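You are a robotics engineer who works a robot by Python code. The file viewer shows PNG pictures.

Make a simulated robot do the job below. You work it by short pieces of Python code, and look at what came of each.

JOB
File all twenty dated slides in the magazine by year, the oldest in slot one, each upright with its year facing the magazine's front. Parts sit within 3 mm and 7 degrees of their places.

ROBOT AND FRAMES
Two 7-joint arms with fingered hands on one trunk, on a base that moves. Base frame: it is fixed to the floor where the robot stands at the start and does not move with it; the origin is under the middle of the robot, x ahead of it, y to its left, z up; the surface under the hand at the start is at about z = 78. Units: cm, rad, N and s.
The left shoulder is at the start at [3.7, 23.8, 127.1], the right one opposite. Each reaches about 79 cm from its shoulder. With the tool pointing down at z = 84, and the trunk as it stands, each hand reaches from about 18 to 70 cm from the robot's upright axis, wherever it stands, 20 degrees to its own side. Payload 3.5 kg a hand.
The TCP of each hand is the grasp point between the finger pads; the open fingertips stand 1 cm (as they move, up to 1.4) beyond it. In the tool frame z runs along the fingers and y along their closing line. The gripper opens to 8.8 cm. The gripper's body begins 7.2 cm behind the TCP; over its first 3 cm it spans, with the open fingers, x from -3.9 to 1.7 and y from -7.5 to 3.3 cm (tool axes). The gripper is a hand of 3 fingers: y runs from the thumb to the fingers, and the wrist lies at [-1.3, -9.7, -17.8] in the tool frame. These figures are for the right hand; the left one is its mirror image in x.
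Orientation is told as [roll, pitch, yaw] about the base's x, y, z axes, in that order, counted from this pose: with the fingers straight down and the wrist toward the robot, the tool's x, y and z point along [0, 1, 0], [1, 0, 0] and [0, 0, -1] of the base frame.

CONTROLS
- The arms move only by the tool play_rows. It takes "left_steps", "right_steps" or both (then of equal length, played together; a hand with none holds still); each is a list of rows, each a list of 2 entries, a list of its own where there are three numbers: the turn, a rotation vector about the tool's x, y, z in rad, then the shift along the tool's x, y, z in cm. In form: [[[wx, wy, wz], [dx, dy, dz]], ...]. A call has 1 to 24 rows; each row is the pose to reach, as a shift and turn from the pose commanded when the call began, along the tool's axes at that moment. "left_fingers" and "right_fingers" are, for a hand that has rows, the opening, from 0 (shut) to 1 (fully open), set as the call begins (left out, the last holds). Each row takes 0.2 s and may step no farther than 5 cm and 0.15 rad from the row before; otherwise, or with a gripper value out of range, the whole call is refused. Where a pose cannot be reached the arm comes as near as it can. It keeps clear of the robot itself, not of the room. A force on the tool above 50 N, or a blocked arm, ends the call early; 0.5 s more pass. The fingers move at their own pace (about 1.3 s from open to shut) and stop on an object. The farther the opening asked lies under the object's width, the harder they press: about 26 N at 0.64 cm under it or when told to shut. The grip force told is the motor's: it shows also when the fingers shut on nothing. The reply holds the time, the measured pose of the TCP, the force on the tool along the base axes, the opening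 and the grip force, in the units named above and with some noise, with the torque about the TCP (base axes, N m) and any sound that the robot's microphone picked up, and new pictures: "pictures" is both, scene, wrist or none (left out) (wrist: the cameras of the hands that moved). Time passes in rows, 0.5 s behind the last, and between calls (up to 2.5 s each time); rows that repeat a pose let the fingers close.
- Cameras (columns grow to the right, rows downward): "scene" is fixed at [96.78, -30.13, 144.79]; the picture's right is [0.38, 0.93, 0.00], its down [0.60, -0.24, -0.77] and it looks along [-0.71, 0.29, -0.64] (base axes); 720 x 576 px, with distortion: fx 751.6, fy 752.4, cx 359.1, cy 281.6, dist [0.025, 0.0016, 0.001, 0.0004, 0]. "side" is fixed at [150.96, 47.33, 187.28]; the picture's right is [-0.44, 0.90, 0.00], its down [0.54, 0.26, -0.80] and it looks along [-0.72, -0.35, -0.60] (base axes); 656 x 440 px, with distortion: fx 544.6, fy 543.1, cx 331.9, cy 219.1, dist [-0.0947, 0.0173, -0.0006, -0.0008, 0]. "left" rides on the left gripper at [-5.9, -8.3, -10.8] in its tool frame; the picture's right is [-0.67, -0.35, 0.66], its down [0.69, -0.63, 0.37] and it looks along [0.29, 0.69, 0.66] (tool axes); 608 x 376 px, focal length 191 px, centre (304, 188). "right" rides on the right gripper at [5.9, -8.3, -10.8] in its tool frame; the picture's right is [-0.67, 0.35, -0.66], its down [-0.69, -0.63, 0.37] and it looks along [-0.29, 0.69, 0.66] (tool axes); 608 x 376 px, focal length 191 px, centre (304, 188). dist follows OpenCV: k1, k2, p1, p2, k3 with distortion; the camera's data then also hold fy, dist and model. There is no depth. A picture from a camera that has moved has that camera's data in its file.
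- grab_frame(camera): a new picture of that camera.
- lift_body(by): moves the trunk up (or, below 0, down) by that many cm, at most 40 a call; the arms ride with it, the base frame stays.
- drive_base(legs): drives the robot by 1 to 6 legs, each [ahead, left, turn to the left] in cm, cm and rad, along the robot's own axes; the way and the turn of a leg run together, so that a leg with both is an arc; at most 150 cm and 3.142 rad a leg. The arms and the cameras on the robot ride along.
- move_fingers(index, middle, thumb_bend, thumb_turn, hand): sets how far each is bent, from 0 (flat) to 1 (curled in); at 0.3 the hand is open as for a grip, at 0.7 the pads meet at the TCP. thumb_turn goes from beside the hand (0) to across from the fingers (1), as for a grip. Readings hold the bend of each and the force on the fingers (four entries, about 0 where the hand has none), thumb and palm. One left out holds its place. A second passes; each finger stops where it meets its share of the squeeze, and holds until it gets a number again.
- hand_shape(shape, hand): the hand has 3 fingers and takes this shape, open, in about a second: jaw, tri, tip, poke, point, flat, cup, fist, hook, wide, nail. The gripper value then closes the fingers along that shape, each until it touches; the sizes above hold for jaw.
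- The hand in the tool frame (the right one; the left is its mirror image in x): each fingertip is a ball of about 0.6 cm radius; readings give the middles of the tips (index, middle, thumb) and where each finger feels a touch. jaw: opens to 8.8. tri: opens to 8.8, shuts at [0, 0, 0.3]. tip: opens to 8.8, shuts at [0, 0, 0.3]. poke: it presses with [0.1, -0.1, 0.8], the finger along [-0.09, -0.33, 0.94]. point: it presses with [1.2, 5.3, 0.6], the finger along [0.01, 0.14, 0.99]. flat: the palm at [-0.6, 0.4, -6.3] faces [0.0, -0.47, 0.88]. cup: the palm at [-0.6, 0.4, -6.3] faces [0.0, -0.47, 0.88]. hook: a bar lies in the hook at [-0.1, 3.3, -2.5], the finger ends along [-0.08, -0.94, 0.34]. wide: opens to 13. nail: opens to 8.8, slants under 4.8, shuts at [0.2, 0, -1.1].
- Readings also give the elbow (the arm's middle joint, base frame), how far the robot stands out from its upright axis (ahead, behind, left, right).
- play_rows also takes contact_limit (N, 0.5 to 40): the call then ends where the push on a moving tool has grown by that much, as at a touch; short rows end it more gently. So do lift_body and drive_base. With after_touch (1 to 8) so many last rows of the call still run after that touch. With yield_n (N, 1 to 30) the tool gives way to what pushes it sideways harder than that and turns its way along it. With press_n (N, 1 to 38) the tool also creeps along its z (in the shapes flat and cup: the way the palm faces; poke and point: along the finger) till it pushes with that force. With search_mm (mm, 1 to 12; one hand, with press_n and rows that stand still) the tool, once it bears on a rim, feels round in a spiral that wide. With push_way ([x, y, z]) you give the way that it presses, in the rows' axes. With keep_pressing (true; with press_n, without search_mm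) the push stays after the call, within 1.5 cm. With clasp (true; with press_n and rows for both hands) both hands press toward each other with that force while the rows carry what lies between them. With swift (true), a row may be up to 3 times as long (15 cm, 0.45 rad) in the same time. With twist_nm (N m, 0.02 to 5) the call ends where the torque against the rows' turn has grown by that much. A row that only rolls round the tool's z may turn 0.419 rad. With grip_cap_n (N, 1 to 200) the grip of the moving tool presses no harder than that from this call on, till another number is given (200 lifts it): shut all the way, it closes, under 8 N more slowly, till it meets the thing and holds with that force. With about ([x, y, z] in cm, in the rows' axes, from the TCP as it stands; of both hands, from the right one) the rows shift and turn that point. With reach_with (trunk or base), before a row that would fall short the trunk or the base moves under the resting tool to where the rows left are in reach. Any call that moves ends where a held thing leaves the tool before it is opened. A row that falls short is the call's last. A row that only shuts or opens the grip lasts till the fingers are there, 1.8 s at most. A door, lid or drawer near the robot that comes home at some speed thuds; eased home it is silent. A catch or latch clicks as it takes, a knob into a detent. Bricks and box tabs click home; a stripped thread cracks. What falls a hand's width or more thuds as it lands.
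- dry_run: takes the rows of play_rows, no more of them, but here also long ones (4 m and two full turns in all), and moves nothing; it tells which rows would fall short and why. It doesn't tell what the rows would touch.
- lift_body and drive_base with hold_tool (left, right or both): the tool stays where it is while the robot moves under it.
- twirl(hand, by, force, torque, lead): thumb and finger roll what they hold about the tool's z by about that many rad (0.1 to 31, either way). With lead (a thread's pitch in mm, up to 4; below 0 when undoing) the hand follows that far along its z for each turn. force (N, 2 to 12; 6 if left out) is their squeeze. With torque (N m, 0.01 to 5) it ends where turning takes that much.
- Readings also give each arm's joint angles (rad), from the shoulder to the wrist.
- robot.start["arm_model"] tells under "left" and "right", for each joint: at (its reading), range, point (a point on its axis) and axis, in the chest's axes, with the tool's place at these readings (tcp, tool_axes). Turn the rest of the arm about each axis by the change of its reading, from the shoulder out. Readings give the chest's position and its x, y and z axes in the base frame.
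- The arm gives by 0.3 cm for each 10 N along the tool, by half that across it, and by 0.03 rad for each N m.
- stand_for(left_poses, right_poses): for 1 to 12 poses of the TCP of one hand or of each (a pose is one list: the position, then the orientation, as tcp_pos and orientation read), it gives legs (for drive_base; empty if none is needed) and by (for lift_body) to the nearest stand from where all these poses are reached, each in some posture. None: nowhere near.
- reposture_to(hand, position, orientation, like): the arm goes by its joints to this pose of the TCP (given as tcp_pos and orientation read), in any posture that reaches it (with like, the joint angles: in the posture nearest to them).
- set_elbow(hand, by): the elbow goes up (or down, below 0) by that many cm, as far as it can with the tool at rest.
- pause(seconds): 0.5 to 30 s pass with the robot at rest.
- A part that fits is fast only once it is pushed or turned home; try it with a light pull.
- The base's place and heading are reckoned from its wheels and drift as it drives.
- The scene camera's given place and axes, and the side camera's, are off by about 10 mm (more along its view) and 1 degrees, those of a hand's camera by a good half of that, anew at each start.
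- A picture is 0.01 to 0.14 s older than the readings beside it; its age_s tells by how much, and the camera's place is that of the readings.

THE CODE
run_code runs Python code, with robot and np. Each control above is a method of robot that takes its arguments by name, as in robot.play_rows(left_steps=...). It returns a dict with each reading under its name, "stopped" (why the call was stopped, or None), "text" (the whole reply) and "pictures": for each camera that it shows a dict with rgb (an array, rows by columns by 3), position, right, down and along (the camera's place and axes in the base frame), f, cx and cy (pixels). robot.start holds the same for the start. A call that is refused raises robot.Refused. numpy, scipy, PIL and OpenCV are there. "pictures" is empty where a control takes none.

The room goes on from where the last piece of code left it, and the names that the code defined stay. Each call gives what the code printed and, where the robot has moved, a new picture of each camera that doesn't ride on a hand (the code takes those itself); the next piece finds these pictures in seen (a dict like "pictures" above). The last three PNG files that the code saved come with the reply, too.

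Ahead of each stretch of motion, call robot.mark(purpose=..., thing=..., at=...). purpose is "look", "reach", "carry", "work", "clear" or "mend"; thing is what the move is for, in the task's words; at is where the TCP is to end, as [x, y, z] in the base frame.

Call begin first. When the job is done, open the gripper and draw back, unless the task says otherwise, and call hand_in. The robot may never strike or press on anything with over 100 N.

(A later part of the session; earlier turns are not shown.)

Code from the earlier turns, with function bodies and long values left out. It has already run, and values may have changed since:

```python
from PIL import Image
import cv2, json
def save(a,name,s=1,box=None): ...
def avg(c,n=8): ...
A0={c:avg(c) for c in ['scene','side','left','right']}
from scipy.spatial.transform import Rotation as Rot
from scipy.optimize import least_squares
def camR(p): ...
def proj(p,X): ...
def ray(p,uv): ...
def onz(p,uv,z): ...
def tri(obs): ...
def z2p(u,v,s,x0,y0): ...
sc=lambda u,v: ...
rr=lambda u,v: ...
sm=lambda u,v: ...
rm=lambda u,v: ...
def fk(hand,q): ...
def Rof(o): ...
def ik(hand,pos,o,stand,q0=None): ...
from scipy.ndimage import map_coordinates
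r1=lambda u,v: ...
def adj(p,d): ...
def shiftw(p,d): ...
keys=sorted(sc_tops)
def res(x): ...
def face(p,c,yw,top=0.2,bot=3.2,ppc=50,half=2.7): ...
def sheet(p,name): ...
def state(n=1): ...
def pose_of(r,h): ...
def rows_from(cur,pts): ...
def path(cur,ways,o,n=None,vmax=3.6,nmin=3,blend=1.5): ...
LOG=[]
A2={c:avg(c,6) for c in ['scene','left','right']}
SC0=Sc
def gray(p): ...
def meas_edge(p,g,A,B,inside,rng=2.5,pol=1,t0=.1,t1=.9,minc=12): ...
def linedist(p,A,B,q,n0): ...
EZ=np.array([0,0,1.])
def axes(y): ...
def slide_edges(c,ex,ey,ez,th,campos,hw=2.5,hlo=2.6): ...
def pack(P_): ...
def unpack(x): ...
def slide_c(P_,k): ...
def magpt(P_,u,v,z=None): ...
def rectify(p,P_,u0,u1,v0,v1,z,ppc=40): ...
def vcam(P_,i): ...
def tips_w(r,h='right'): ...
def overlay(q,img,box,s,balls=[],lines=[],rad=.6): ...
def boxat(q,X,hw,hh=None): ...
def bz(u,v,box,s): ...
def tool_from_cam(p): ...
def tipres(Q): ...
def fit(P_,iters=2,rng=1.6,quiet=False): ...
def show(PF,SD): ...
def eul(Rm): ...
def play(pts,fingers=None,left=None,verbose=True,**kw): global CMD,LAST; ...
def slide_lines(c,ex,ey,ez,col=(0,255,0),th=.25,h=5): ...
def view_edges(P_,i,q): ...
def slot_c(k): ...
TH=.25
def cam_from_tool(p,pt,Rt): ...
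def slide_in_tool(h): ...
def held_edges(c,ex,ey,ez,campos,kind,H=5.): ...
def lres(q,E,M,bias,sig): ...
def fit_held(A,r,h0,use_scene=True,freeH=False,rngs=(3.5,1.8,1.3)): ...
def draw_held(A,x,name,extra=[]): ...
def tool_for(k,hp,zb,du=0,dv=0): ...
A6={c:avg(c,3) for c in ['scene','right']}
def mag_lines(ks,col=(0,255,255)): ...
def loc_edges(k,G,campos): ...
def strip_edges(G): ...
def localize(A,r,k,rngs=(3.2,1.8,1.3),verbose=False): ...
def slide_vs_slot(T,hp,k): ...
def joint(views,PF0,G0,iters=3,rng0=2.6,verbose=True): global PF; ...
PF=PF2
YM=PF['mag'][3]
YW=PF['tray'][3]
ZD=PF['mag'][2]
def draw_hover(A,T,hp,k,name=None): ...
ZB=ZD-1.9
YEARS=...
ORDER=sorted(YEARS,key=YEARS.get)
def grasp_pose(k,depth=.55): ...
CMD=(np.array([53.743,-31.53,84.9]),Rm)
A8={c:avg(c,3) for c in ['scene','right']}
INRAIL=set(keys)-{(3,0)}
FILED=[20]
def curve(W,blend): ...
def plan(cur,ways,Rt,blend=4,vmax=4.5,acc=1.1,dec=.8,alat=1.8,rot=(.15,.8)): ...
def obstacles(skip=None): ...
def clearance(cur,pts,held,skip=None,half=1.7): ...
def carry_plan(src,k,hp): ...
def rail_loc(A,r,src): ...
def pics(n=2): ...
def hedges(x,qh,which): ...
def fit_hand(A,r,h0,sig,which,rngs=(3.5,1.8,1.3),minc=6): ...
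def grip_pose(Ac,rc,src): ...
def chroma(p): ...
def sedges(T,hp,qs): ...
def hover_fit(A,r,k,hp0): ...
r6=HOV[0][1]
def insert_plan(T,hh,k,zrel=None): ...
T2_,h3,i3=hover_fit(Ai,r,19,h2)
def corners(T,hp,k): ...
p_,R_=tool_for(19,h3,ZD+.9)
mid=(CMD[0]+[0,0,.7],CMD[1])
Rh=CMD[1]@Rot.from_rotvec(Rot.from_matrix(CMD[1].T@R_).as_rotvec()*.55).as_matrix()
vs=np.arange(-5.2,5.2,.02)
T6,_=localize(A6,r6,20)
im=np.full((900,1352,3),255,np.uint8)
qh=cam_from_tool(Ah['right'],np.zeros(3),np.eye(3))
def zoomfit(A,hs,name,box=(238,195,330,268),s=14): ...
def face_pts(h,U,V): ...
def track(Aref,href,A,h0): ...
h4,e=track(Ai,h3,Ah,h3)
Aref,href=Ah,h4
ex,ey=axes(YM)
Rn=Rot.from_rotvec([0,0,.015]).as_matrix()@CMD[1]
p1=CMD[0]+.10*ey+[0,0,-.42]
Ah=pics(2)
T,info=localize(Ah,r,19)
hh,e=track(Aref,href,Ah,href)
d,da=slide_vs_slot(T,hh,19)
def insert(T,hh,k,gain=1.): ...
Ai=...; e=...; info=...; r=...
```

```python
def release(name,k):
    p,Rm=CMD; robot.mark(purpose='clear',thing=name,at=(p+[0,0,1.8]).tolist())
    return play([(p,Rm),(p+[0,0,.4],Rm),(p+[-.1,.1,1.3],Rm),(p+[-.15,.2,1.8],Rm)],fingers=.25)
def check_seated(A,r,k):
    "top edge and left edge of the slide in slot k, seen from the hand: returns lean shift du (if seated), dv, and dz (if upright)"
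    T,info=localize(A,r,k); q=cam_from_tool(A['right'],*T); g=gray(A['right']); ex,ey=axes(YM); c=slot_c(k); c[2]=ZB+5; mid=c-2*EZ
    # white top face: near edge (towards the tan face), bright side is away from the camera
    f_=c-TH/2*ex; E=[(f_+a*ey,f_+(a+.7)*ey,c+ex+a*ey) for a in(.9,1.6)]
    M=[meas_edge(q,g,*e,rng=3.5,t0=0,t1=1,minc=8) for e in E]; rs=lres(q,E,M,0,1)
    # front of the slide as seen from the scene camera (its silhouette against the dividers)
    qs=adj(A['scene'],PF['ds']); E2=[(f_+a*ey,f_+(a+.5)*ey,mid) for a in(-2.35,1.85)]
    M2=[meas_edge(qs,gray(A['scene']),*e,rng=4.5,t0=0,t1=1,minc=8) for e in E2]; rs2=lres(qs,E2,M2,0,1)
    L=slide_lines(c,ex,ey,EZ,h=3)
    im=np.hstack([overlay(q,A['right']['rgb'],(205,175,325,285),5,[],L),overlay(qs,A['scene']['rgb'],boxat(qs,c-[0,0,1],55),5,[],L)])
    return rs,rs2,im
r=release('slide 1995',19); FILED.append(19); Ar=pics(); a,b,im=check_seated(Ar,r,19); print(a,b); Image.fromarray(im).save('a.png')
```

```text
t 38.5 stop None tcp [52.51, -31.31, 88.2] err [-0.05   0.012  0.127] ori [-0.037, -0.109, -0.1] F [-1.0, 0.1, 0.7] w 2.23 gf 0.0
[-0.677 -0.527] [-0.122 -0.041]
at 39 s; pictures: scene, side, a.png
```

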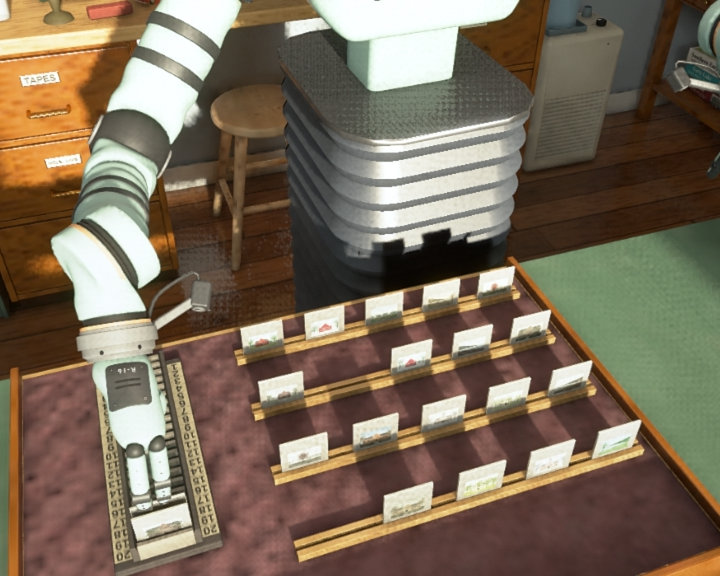

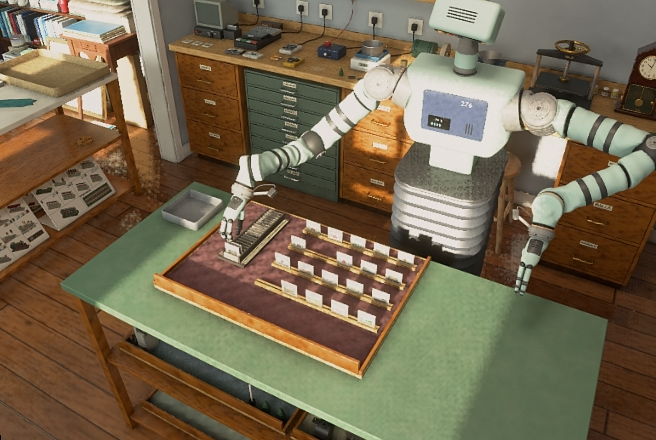

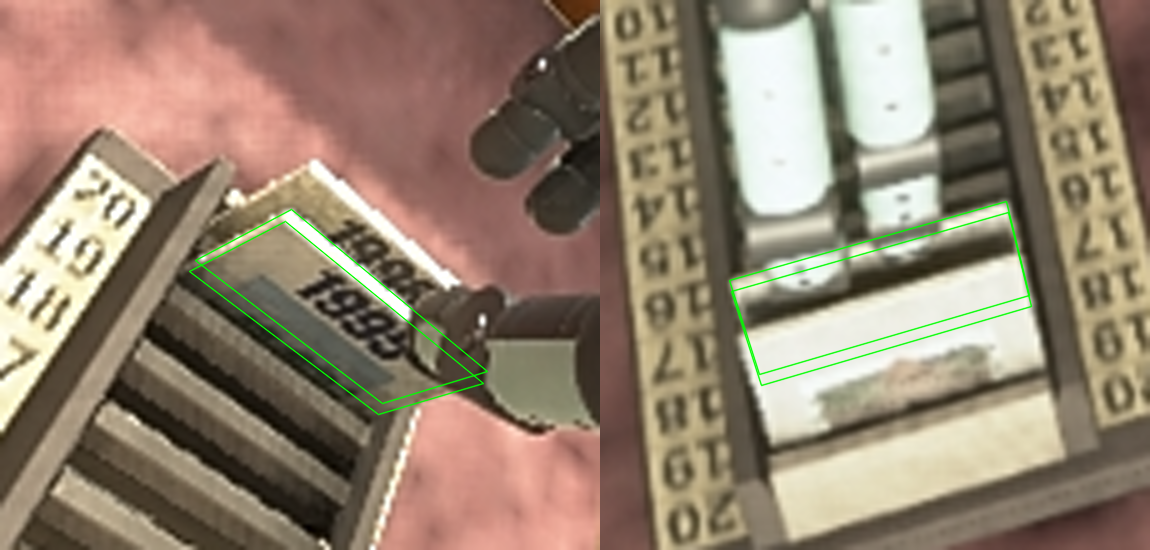

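```python
def cam_refit(p,ks,sig=(.6,.012)):
    g=gray(p); ex,ey=axes(YW); x=np.zeros(6)
    for rg in(6,3,1.5):
        q=adj(p,x); E=[e for k in ks for e in slide_edges(slide_c(PF,k),ex,ey,EZ,TH,q['position'],hlo=1.8)]
        M=[meas_edge(q,g,*e,rng=rg,t0=0,t1=1,minc=8) for e in E]
        x=least_squares(lambda x:np.r_[lres(adj(p,x),E,M,.1,.3),x[:3]/sig[1],x[3:]/sig[0]],x,loss='cauchy').x
    return adj(p,x)
pl=dict(A2['left']); pl['position']=pl['position']+[0.0,-1.0,0.2]
ql=cam_refit(pl,[(0,4),(0,3),(1,4),(1,3)]); q1=vcam(PF,2); q2=vcam(PF,3); q8=cam_from_tool(A8['right'],*rail_loc(A8,LOG[-1][0],(1,1))[0])
SL={k:slide_c(PF,k) for k in keys}
fc=lambda q,k:face(q,SL[k]+[.03,0,0],YW,top=0,bot=1.9,ppc=90,half=1.7)
rows=[np.hstack([fc(q,k) for k in [(2,4),(3,4),(2,3),(3,3)]]) for q in(ql,q1)]+[np.hstack([fc(q,k) for k in [(1,4),(0,4),(1,3),(0,3)]]) for q in(ql,q1)]
Image.fromarray(np.vstack(rows)).save('a.png')
# digit templates from sharp views
src={'1':(q2,(0,1),0),'9':(q2,(0,1),1),'6':(q2,(0,1),2),'2':(q2,(0,1),3),'7':(q2,(0,2),2),'5':(q2,(0,2),3),'8':(q8,(1,2),2),'0':(vcam(PF,4),(3,1),3),'3':(q8,(2,2),3),'4':(q8,(2,3),3)}
gf=lambda q,k,pad=0:cv2.cvtColor(face(q,SL[k]+[.03,0,0],YW,top=0,bot=1.9,ppc=50,half=1.7),cv2.COLOR_RGB2GRAY).astype(np.float32)
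Image.fromarray(np.vstack([np.hstack([fc(q,k) for q,k in[(q2,(0,1)),(q2,(0,2)),(q8,(1,2)),(vcam(PF,4),(3,1))]]),np.hstack([fc(q,k) for q,k in[(q8,(2,2)),(q8,(2,3)),(q8,(1,3)),(q2,(0,0))]])])).save('b.png')
```

```text
at 39 s; pictures: a.png, b.png
```

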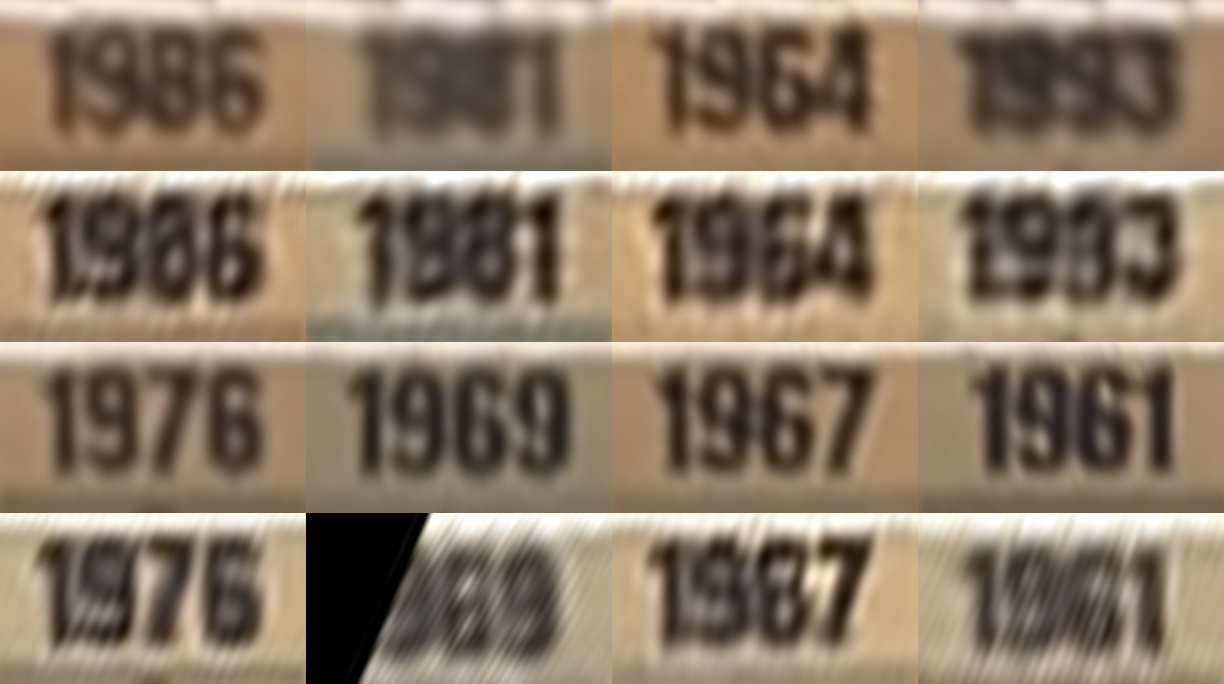

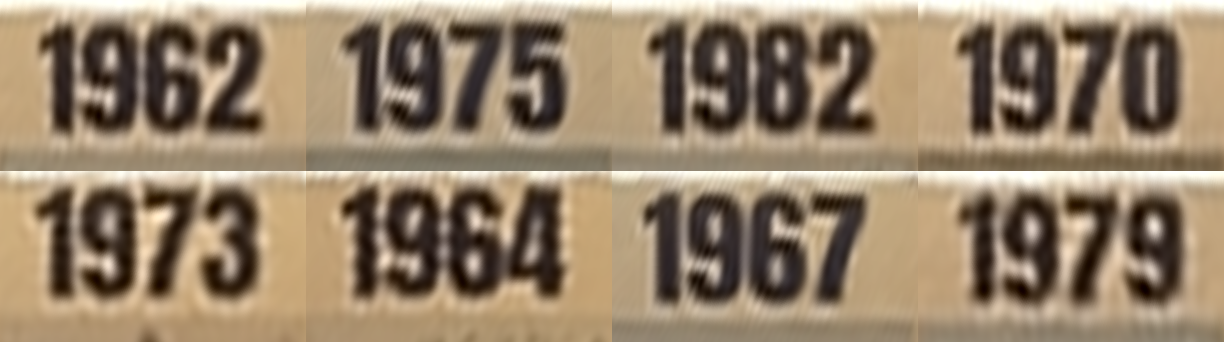

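```python
ST={}
class Halt(Exception): pass
def dry(pts):
    d=robot.dry_run(right_steps=rows_from(CMD,pts))
    if 'every row' not in d['text']: raise Halt(d['text'])
def grasp_pose(k,depth=.55):
    c=slide_c(PF,k); Rm=Rof([0,0,YW+.005])
    return c-Rm@np.array([-.15,-.17,.28-depth]),Rm
BIAS=np.array([.03,-.06,.08])
def do_reach(k):
    src=ORDER[k-1]; name='slide %d'%YEARS[src]; g,Rg=grasp_pose(src); g=g-BIAS
    up=g+[0,0,4.2]; pts=plan(CMD,[up,g],Rg,blend=2.6,rot=(0.02,.7)); cl=clearance(CMD,pts,False)
    if any(c<(.55 if n==src else .9) for c,n in cl): raise Halt('reach clearance %s'%cl)
    dry(pts); robot.mark(purpose='reach',thing=name,at=g.tolist())
    r=play(pts,verbose=False)
    if r['stopped']: raise Halt(r['text'])
    A=pics(); Tq,xq,nq=rail_loc(A,r,src); e=Tq[0]-(g+BIAS); ST.update(k=k,src=src,name=name,Ag=A,eg=e,Tg=Tq)
    print(k,name,'reach rows',len(pts),'err',e,'n',nq,'elbow',r['right_elbow'],'F',r['right_contact_force'])
    if np.abs(e).max()>.45: raise Halt('grasp error')
def do_grip():
    e=ST['eg']; corr=-np.where(np.abs(e)>[.12,.25,.1],e,0); src=ST['src']
    r=play([(CMD[0]+corr,CMD[1])],fingers=0,grip_cap_n=10,verbose=False)
    ff=r['right_finger forces']; print('  grip',r['right_fingertips'],ff,r['right_gripper_width'])
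    if r['stopped'] or ff[4]<4: raise Halt(r['text'])
    A=pics(); hg,rs_=grip_pose(A,r,src); ST.update(Ac=A,hg=hg); print('  hg',hg,rs_)
    if hg[2]>-.02 or hg[2]<-.55: raise Halt('grip depth')
def fit_free(A,r,hg):
    "slide held over the felt"
    qh=cam_from_tool(A['right'],np.zeros(3),np.eye(3)); gh=gray(A['right']); ch=chroma(A['right']); W=list(range(11)); cands=[]
    ft=np.array(r['right_fingertips']); ymid=((ft[0,1]*.66+ft[1,1]*.34)+ft[2,1])/2+.03
    h0=np.r_[hg[:3],.06,hg[4],.01]
    for t0 in(-.02,.05,.12):
        x=h0.copy(); x[3]=t0
        for rg in(3.5,2,1.2):
            M=[meas_edge(qh,ch if 2<=w<=7 else gh,*e,rng=rg,t0=0,t1=1,minc=6) for w,e in zip(W,hedges(x,qh,W))]
            uw=[w for w,m_ in zip(W,M) if m_ is not None]; bh=np.array([.3 if w<2 else 0 if w<=7 else .1 for w in uw]); sh=np.array([.3 if w>7 else .2 for w in uw])
            def f(x):
                c,ex,ey,ez=slide_in_tool(x); yc=c[1]-(ex[2]*(.25-c[2])+ex[0]*(-.05-c[0]))/ex[1]
                return np.r_[lres(qh,hedges(x,qh,W),M,bh,sh),(yc-ymid)/.05,(x-h0)/[.08,.1,.05,.1,.015,.06]]
            s=least_squares(f,x,loss='soft_l1',f_scale=1.5); x=s.x
        rs=s.fun[:len(uw)]*sh; cands.append((sum(np.abs(rs)<.4)-.01*s.cost,x,dict(zip(uw,np.round(rs,2).tolist()))))
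    cands.sort(key=lambda c:-c[0]); return cands[0]
def do_lift():
    src=ST['src']; k=ST['k']; robot.mark(purpose='carry',thing='%s to slot %d'%(ST['name'],k),at=(slot_c(k)+[0,0,4]).tolist())
    ex,ey=axes(YM); L=5.3 if src[1]==0 else 6.3; p,Rm=CMD
    pts=[(p+[0,0,z*L]-ey*.5*z**3,Rm) for z in(.07,.3,.62,.88,1)]; dry(pts)
    r=play(pts,verbose=False); INRAIL.discard(src)
    if r['stopped']: raise Halt(r['text'])
    A=pics(3); sc_,h,rs_=fit_free(A,r,ST['hg']); ST.update(Al=A,hl=h,rl=r); print('  hl',h,rs_)
    if sc_<7.5: raise Halt('in-hand fit')
def do_carry():
    k=ST['k']; h=ST['hl']; ex,ey=axes(YM); ph,Rh=tool_for(k,h,ZD+.72); ph=ph-BIAS; z=CMD[0][2]
    for dz in(0,.8,1.6):
        side=ph+4.8*ey-.5*ex; side[2]=max(z,ph[2]+2.2)+dz; top=ph-.1*ex+[0,0,2.3]
        ways=[side,top,ph]
        if dz: ways=[CMD[0]+(side-CMD[0])*.12+[0,0,dz]]+ways
        pts=plan(CMD,ways,Rh,blend=2.2,rot=(0.02,.7)); cl=clearance(CMD,pts,True)
        if all(c>=(.4 if (n=='mag' or n==k+1) else .8) for c,n in cl): break
    else: raise Halt('carry clearance %s'%cl)
    dry(pts); r=play(pts,verbose=False)
    if r['stopped']: raise Halt(r['text'])
    print('  carry rows',len(pts),cl,'elbow',r['right_elbow']); hover_measure(r)
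def hover_measure(r):
    k=ST['k']; A=pics(3); T,info=localize(A,r,k); hh,e=track(ST['Al'],ST['hl'],A,ST['hl']); d,da=slide_vs_slot(T,hh,k)
    ST.update(Ah=A,T=T,hh=hh,d=d,da=da,rh=r); print('  hover d',d,'da',da,'dh',hh-ST['hl'],'e %.1f'%e,'loc',info['n'],info['N'],'%.2f'%info['med'],info['d'],'T-cmd',T[0]-CMD[0])
    if info['med']>.35 or info['n']<.6*info['N'] or np.abs(da).max()>.04 or np.abs(d[:2]).max()>.5 or d[2]<.42: raise Halt('hover')
def do_insert():
    k=ST['k']; ex,ey=axes(YM)
    if np.abs(ST['d'][:2]).max()>.17:
        d=ST['d']; p1=CMD[0]-(d[0]*ex+d[1]*ey)*.85-[0,0,max(0,d[2]-.58)]
        r=play([(p1,CMD[1])],verbose=False); hover_measure(r)
        if np.abs(ST['d'][:2]).max()>.17: raise Halt('still off')
    r,zrel=insert(ST['T'],ST['hh'],k,gain=.8)
    A=pics(); T,info=localize(A,r,k); d,da=slide_vs_slot(T,ST['hh'],k); ST.update(Ai=A,Ti=T); print('  in',d,'want %.2f'%(zrel-ZD))
    if r['stopped'] and d[2]>-.55 or d[2]>-.45: raise Halt('insert stopped')
def do_release():
    k=ST['k']; r=release(ST['name'],k); FILED.append(k); A=pics(); a,b,im=check_seated(A,r,k); ST.update(Ar=A,im=im); print('  seated',a,b)
    if len(a)==0 or len(b)==0 or np.abs(a).max()>2.5 or np.abs(b).min()>2: raise Halt('seat check')
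try:
    do_reach(18)
    SL={k:slide_c(PF,k) for k in keys}; sheet(cam_from_tool(ST['Ag']['right'],*ST['Tg']),'b.png')
    do_grip(); do_lift(); zoomfit(ST['Al'],[(ST['hl'],(0,255,0))],'a.png',s=9)
except Halt as e: print('HALT',e)
```

```text
18 slide 1993 reach rows 15 err [-0.284  0.049 -0.05 ] n 8 elbow [25.11, -8.92, 100.3] F [0.9, -0.1, 0.4]
  grip [[0.43, 1.05, 0.26], [-0.95, 1.21, 0.28], [0.04, -1.32, 0.15]] [0.0, 0.0, 0.1, 0.0, 0.0, 0.0] 1.34
HALT t: 43.1
left_tcp_pos: [37.05, 48.23, 90.9]
left_orientation: [0.0, 0.001, 0.001]
left_contact_force: [1.7, 0.4, 0.4]
left_ft_torque: [0.02, 0.01, -0.02]
left_gripper_width: 8.75
left_gripper_force: 0.1
left_shape: jaw
left_bend: [0.3, 0.3, 0.3, 0.97]
left_finger forces: [0.1, 0.0, 0.0, 0.0, 0.1, 0.1]
left_fingertips: [[-0.6, 4.92, 0.24], [0.87, 4.97, 0.37], [0.01, -5.01, 0.03]]
left_joint angles: [0.803, 1.569, -1.257, 2.335, 0.766, -1.061, 1.733]
left_elbow: [11.98, 69.99, 122.38]
right_tcp_pos: [59.94, 6.52, 83.94]
right_orientation: [-0.005, 0.003, -0.032]
right_contact_force: [0.1, -1.2, 0.3]
right_ft_torque: [-0.01, 0.0, -0.01]
right_gripper_width: 1.34
right_gripper_force: 0.2
right_shape: jaw
right_bend: [0.67, 0.65, 0.62, 1.0]
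right_finger forces: [0.0, 0.0, 0.1, 0.0, 0.0, 0.0]
right_fingertips: [[0.43, 1.05, 0.26], [-0.95, 1.21, 0.28], [0.04, -1.32, 0.15]]
right_joint angles: [0.803, 0.22, -0.476, 1.166, 0.545, -1.384, 1.044]
right_elbow: [24.73, -8.55, 100.67]
right joints allow a turn about the tool's z of: [1.047, -1.222]
trunk travel left (down, up): [-29.0, 16.5]
robot x, y, heading: [-1.54, 16.66, -0.002]
stands out: [65.9, 23.5, 60.0, 33.2]
chest position: [-1.96, 17.29, 121.49]
chest axes: [[0.9971, 0.0007, -0.0761], [-0.0008, 1.0, -0.0012], [0.0761, 0.0012, 0.9971]]
at 43 s; pictures: scene, side, b.png
```

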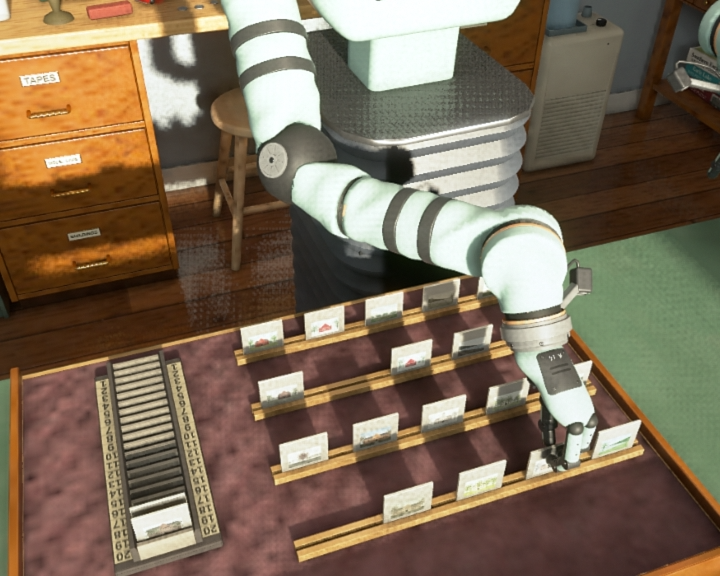

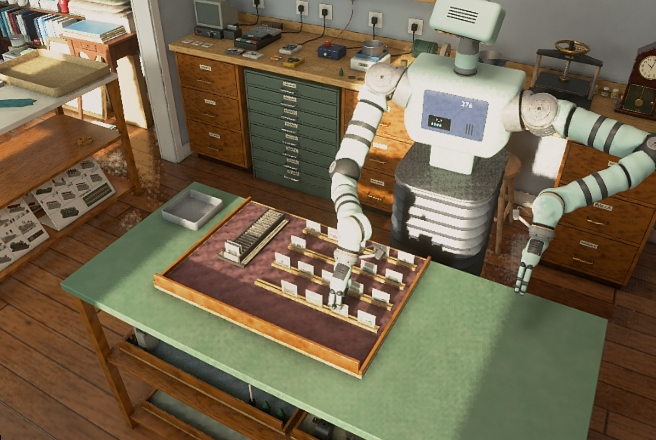

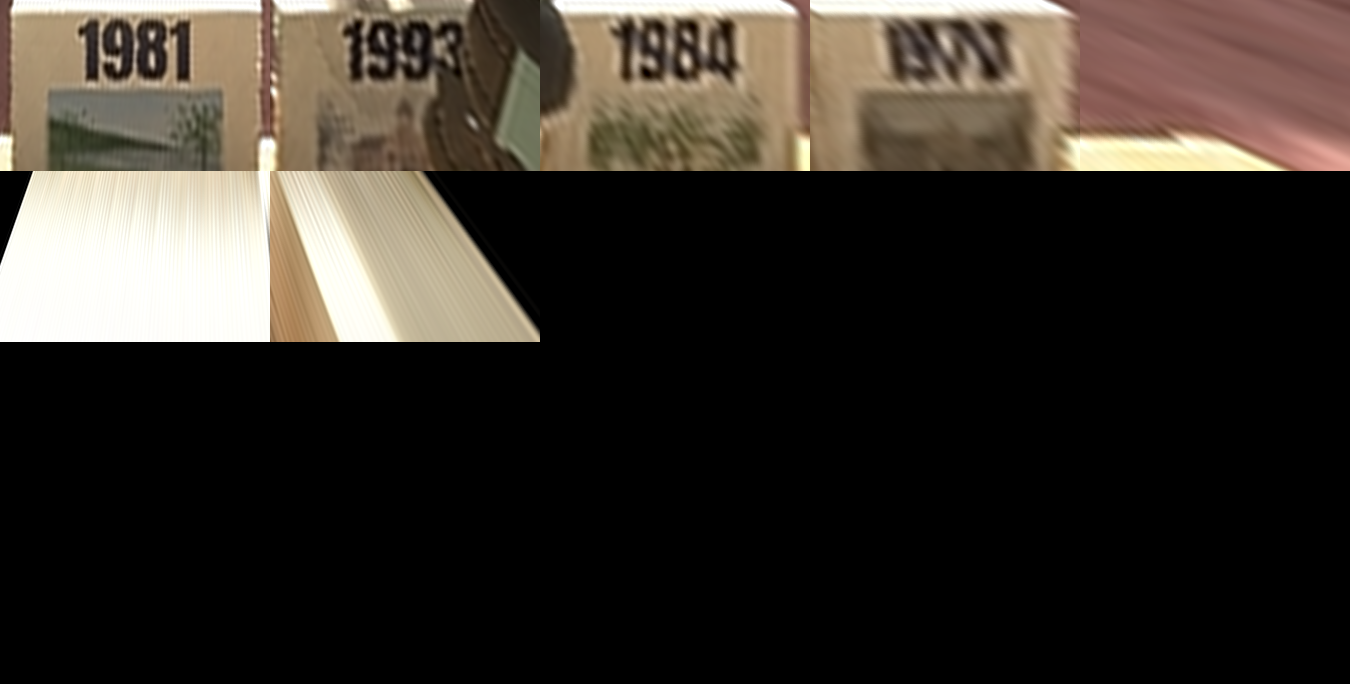

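```python
def do_grip(corr=True):
    e=ST['eg']; c=-np.where(np.abs(e)>[.12,.25,.1],e,0)*corr; src=ST['src']
    r=play([(CMD[0]+c,CMD[1])]*(5 if c.any() else 1),fingers=0,grip_cap_n=10,verbose=False)
    if r['right_finger forces'][4]<6 and not r['stopped']: print('  (wait)',r['right_gripper_width']); r=play([CMD],fingers=0,verbose=False)
    ff=r['right_finger forces']; print('  grip',r['t'],r['right_fingertips'],ff,r['right_gripper_width'])
    if r['stopped'] or ff[4]<4: raise Halt(r['text'])
    A=pics(); hg,rs_=grip_pose(A,r,src); ST.update(Ac=A,hg=hg); print('  hg',hg,rs_)
    if hg[2]>-.02 or hg[2]<-.55: raise Halt('grip depth')
try:
    do_grip(False); do_lift(); zoomfit(ST['Al'],[(ST['hl'],(0,255,0))],'a.png',s=9)
    do_carry(); draw_hover(ST['Ah'],ST['T'],ST['hh'],18,'b.png')
except Halt as e: print('HALT',e)
```

```text
grip 44.2 [[0.4, 0.46, 0.31], [-0.85, 0.41, 0.25], [0.05, -0.69, 0.15]] [5.2, 2.2, 0.0, 0.1, 7.2, 0.0] 0.29
  hg [-0.247 -0.135 -0.424 -0.017 -0.001  0.011] {0: -0.16, 1: 0.2, 8: 0.05, 9: -0.03}
  hl [-0.191 -0.115 -0.387  0.089  0.003 -0.055] {0: 0.12, 1: -0.08, 2: 0.03, 3: -0.01, 4: -0.03, 5: -0.02, 6: -0.07, 7: 0.07, 8: 0.02, 9: -0.09, 10: 0.0}
  carry rows 14 [(0.41, 'mag'), (0.82, 19), (1.2, (3, 2))] elbow [11.6, -28.54, 102.35]
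  hover d [-0.039 -0.229  0.673] da [-0.022 -0.003 -0.014] dh [-0.018 -0.015  0.001 -0.01  -0.014  0.015] e 4.5 loc 56 58 0.15 [ 0.007 -0.045  0.046 -0.002 -0.001  0.   ] T-cmd [-0.015 -0.163  0.032]
at 50 s; pictures: scene, side, a.png, b.png
```

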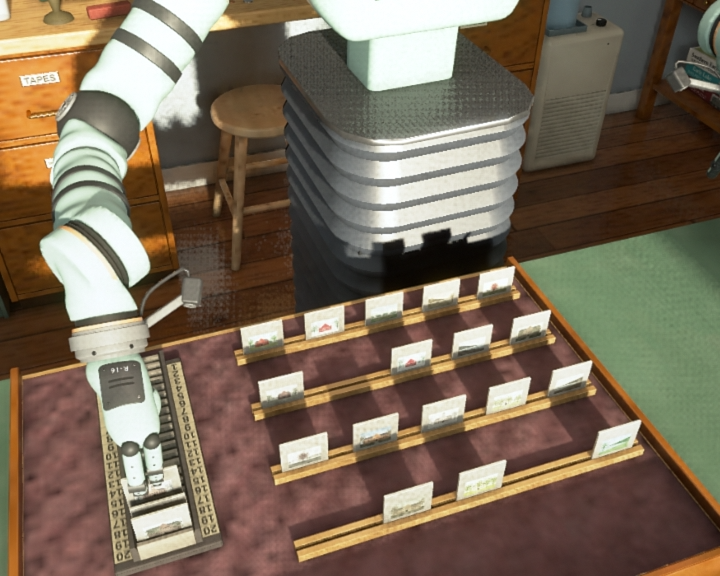

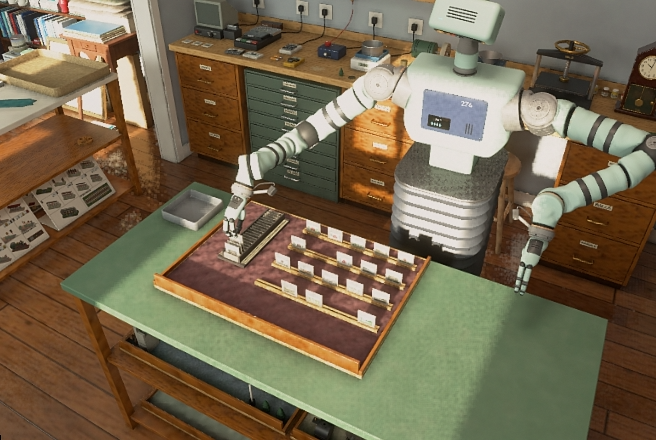

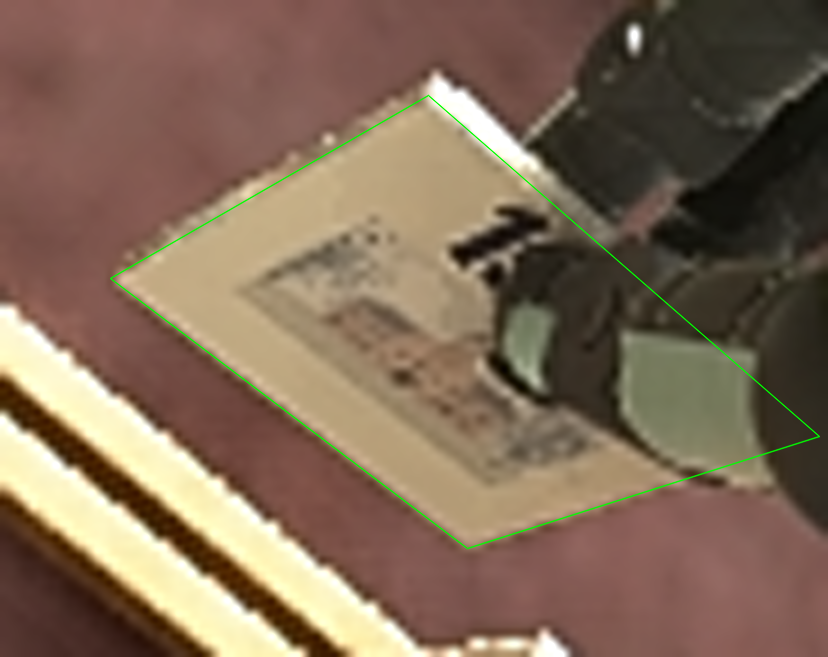

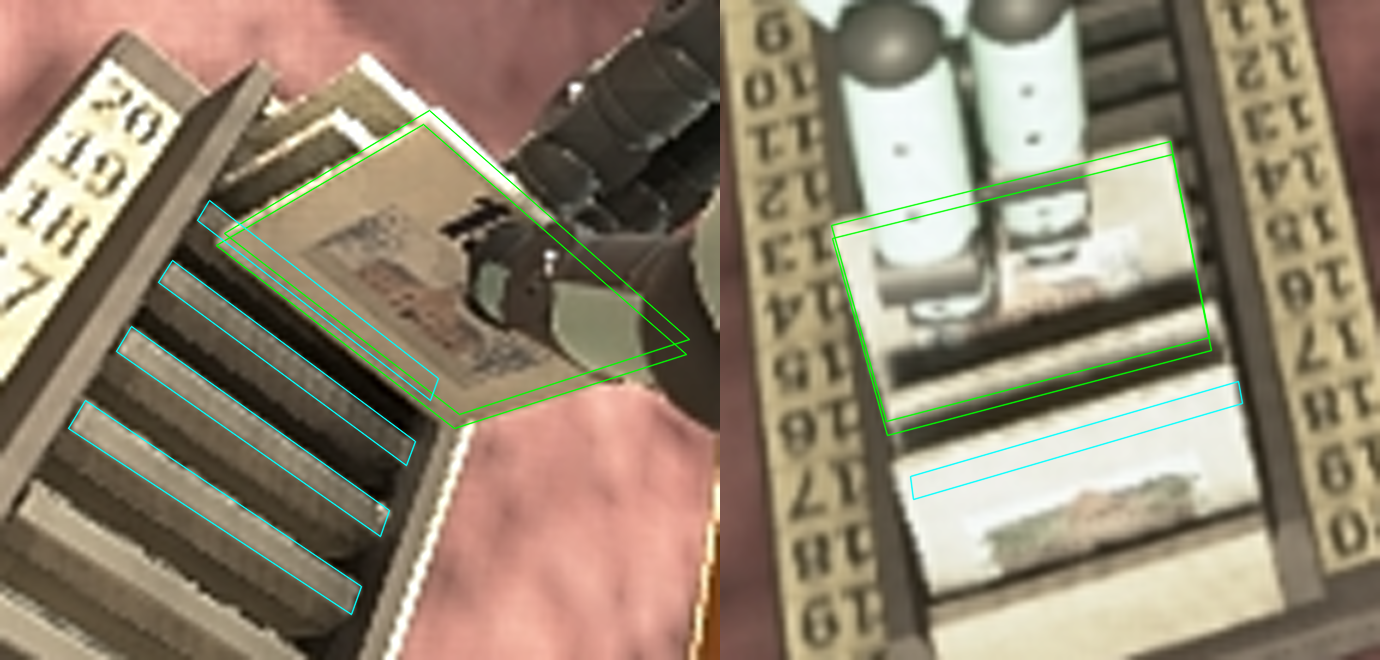

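```python
def track(Aref,href,A,h0):
    qh=cam_from_tool(A['right'],np.zeros(3),np.eye(3))
    U,V=np.meshgrid(np.arange(-2.1,2.15,.06),np.arange(.35,4.55,.08)); U,V=U.ravel(),V.ravel()
    uv=proj(qh,face_pts(href,U,V)); m=(np.hypot(uv[:,0]-303,uv[:,1]-228)>17)&(uv[:,0]<298)|((uv[:,1]>248)&(uv[:,0]<306)); U,V,uv=U[m],V[m],uv[m]
    bl=lambda p:cv2.GaussianBlur(np.log(gray(p)+8),(0,0),.7); g0,g1=bl(Aref['right']),bl(A['right'])
    ref=map_coordinates(g0,uv.T[::-1],order=3,prefilter=False)
    Bm=np.array([(U/2)**i*((V-2.5)/2)**j for i in range(4) for j in range(4) if i+j<=3]+[ref]).T; Q,_=np.linalg.qr(Bm)
    def f(x):
        v=map_coordinates(g1,proj(qh,face_pts(x,U,V)).T[::-1],order=3,prefilter=False); v=v-Q@(Q.T@v)
        return np.r_[v/.15,(x-h0)/[.05,.04,.03,.05,.02,.04]]
    s=least_squares(f,h0,loss='soft_l1',f_scale=.6); return s.x,np.sqrt(np.mean(s.fun**2))*15
def hover_measure(r,A=None):
    k=ST['k']; A=A or pics(3); T,info=localize(A,r,k); hl=ST['hl']; ht,e=track(ST['Al'],hl,A,hl)
    try: he=hover_fit(A,r,k,ht)[1]
    except Exception as ex_: he=ht
    ds=np.array([slide_vs_slot(T,h,k)[0] for h in(hl,ht,he)]); hh=np.median([hl,ht,he],0); da=slide_vs_slot(T,hh,k)[1]; d=np.median(ds,0)
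    ST.update(Ah=A,T=T,hh=hh,d=d,da=da,rh=r); print('  hover d',d,'(u',ds[:,0],'v',ds[:,1],') da',da,'e %.1f'%e,'loc',info['n'],info['N'],'%.2f'%info['med'],info['d'][:3],'T-cmd',T[0]-CMD[0])
    if info['med']>.35 or info['n']<.6*info['N'] or np.abs(da).max()>.04 or np.abs(d[:2]).max()>.5 or d[2]<.42 or np.abs(ds[1]-ds[0]).max()>.2: raise Halt('hover')
def insert(T,hh,k,gain=1.):
    d=ST['d']; z0=ZD+d[2]; zrel=ZB+(-hh[2]+.87)+.03; ex,ey=axes(YM); zrel=min(zrel,ZD-.6)
    p1=CMD[0]-gain*(d[0]*ex+d[1]*ey); z1=max(z0-.2,min(z0-.05,ZD+.5)); zs=np.linspace(z1,zrel,5)
    return play([(p1+[0,0,z-z0],CMD[1]) for z in zs],contact_limit=2.,verbose=False),zrel
try:
    hover_measure(ST['rh'],ST['Ah']); do_insert(); draw_hover(ST['Ai'],ST['Ti'],ST['hh'],18,'a.png'); do_release(); Image.fromarray(ST['im']).save('b.png')
except Halt as e: print('HALT',e)
```

```text
hover d [-0.09  -0.178  0.677] (u [-0.07  -0.09  -0.131] v [-0.144 -0.191 -0.178] ) da [-0.008  0.009 -0.011] e 1.8 loc 56 58 0.15 [ 0.007 -0.045  0.046] T-cmd [-0.015 -0.163  0.032]
  hover d [0.004 0.113 0.56 ] (u [ 0.022  0.004 -0.039] v [0.138 0.113 0.09 ] ) da [-0.003  0.007 -0.004] e 2.0 loc 54 58 0.14 [-0.028 -0.025 -0.01 ] T-cmd [-0.008 -0.068  0.015]
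  in [-0.03   0.037 -0.508] want -0.61
t 53.9 stop None tcp [51.17, -31.1, 88.21] err [-0.119  0.031  0.141] ori [-0.001, -0.084, -0.091] F [-0.1, -0.3, 0.0] w 2.36 gf 0.2
  seated [-0.737 -0.579] [ 0.15  -0.138]
at 54 s; pictures: scene, side, a.png, b.png
```

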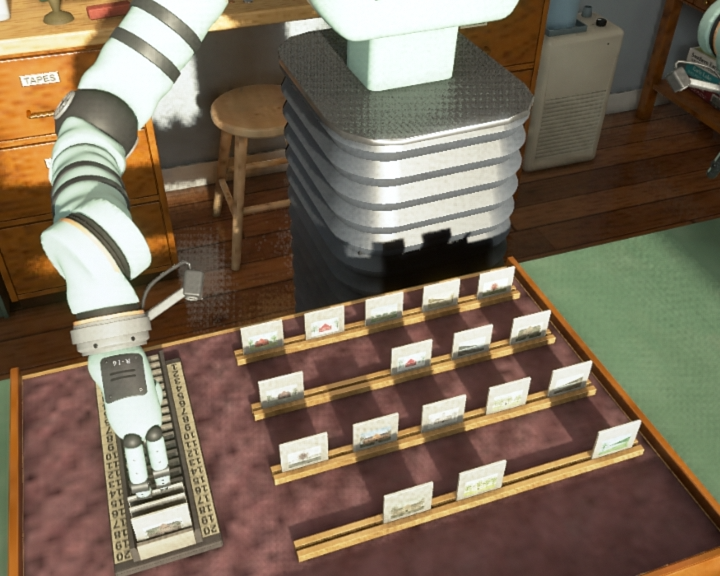

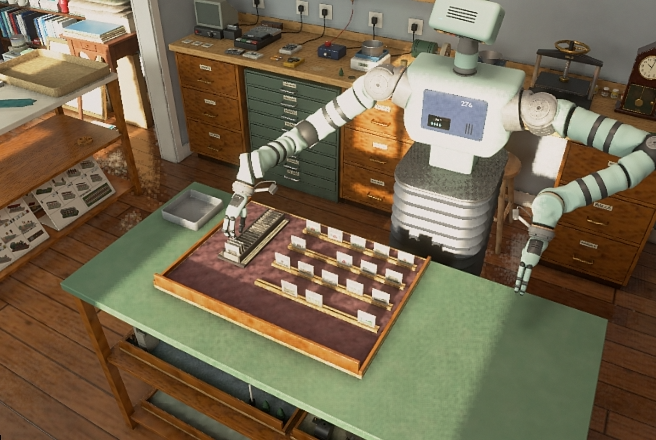

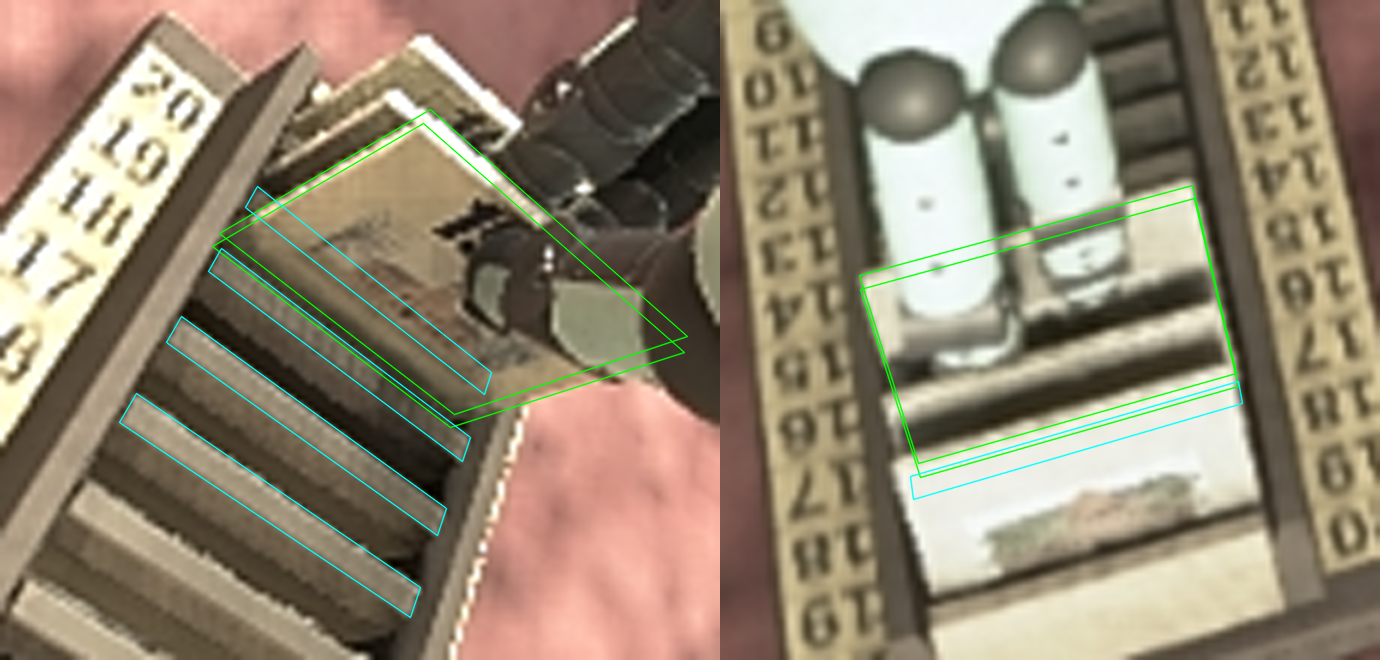

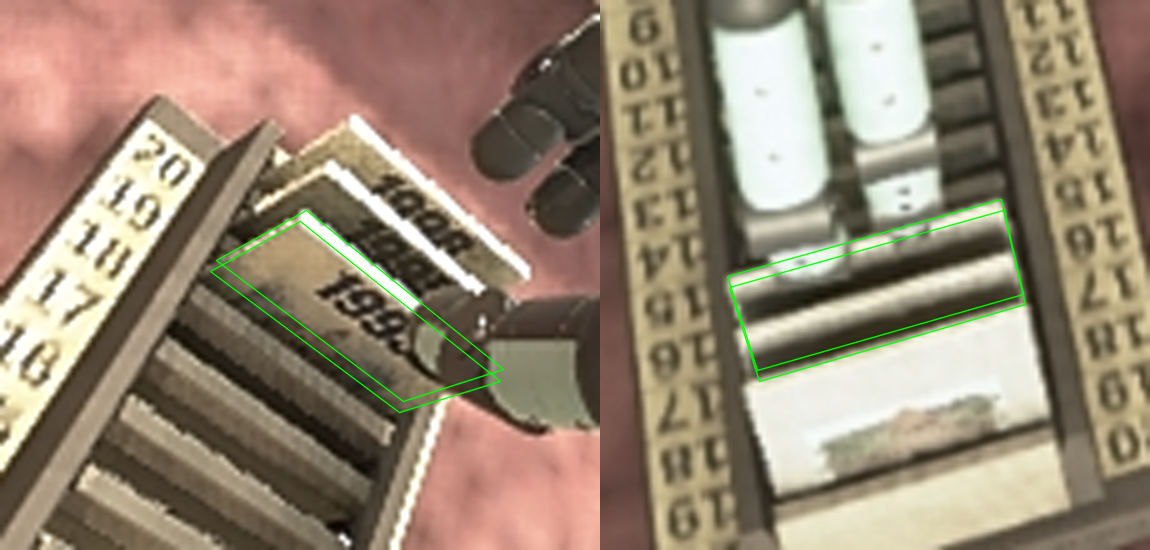

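```python
HB=np.array([.0,-.14,.05])
def do_carry():
    k=ST['k']; h=ST['hl']; ex,ey=axes(YM); ph,Rh=tool_for(k,h,ZD+.78); ph=ph-HB; z=CMD[0][2]
    for dz in(0,.8,1.6):
        side=ph+4.8*ey-.5*ex; side[2]=max(z,ph[2]+2.2)+dz; top=ph-.1*ex+[0,0,2.3]
        ways=[side,top,ph]
        if dz: ways=[CMD[0]+(side-CMD[0])*.12+[0,0,dz]]+ways
        pts=plan(CMD,ways,Rh,blend=2.2,rot=(0.02,.7)); cl=clearance(CMD,pts,True)
        if all(c>=(.3 if n=='mag' else .5 if n==k+1 else .8) for c,n in cl): break
    else: raise Halt('carry clearance %s'%cl)
    dry(pts); r=play(pts,verbose=False)
    if r['stopped']: raise Halt(r['text'])
    print('  carry rows',len(pts),cl,'elbow',r['right_elbow']); hover_measure(r)
def do_insert():
    k=ST['k']; ex,ey=axes(YM)
    if np.abs(ST['d'][:2]).max()>.2:
        d=ST['d']; p1=CMD[0]-(d[0]*ex+d[1]*ey)*.6-[0,0,max(0,d[2]-.58)]
        r=play([(p1,CMD[1])],verbose=False); hover_measure(r)
        if np.abs(ST['d'][:2]).max()>.2: raise Halt('still off')
    r,zrel=insert(ST['T'],ST['hh'],k,gain=.55)
    A=pics(); T,info=localize(A,r,k); d,da=slide_vs_slot(T,ST['hh'],k); ST.update(Ai=A,Ti=T); print('  in',d,'want %.2f'%(zrel-ZD),r['stopped'],r['right_contact_force'])
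    if r['stopped'] and d[2]>-.55 or d[2]>-.42: raise Halt('insert stopped')
def release(name,k):
    p,Rm=CMD; robot.mark(purpose='clear',thing=name,at=(p+[0,0,1.8]).tolist())
    return play([(p,Rm),(p+[0,0,.4],Rm),(p+[-.1,.1,1.3],Rm),(p+[-.15,.2,1.8],Rm)],fingers=.25,verbose=False)
IMS=[]
def cycle(k):
    do_reach(k); do_grip(); do_lift(); do_carry(); do_insert(); do_release(); IMS.append(ST['im'])
def run(ks):
    del IMS[:]
    try:
        for k in ks: cycle(k)
    except Halt as e:
        print('HALT',e); A=pics(); save(A['right']['rgb'],'h.png',7,(190,140,370,310))
    if IMS: Image.fromarray(np.vstack(IMS[-3:])).save('s.png')
run([17])
```

```text
17 slide 1990 reach rows 12 err [-0.325  0.022 -0.003] n 7 elbow [14.05, -20.39, 97.04] F [0.5, 0.5, 0.1]
  grip 58.2 [[0.52, 0.35, 0.27], [-0.91, 0.44, 0.28], [0.0, -0.67, 0.18]] [4.4, 1.9, 0.0, 0.0, 6.1, 0.0] 0.13
  hg [-0.176 -0.178 -0.222  0.051 -0.003  0.036] {0: 0.0, 1: 0.05, 6: -0.07, 8: -0.02, 9: -0.02}
  hl [-0.173 -0.138 -0.192  0.077  0.025 -0.001] {0: 0.13, 1: -0.1, 2: -0.02, 3: 0.04, 4: -0.06, 5: -0.0, 6: -0.02, 7: 0.04, 8: 0.19, 9: -0.0, 10: -0.17}
  carry rows 11 [(0.7, 'mag'), (0.8, 18), (1.2, (2, 0))] elbow [10.47, -28.89, 102.32]
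  hover d [-0.178 -0.137  0.736] (u [-0.019 -0.178 -0.245] v [ 0.031 -0.186 -0.137] ) da [-0.041  0.034 -0.096] e 2.3 loc 59 61 0.17 [ 0.024 -0.007  0.063] T-cmd [-0.014 -0.104  0.006]
HALT hover
at 62 s; pictures: scene, side, h.png
```

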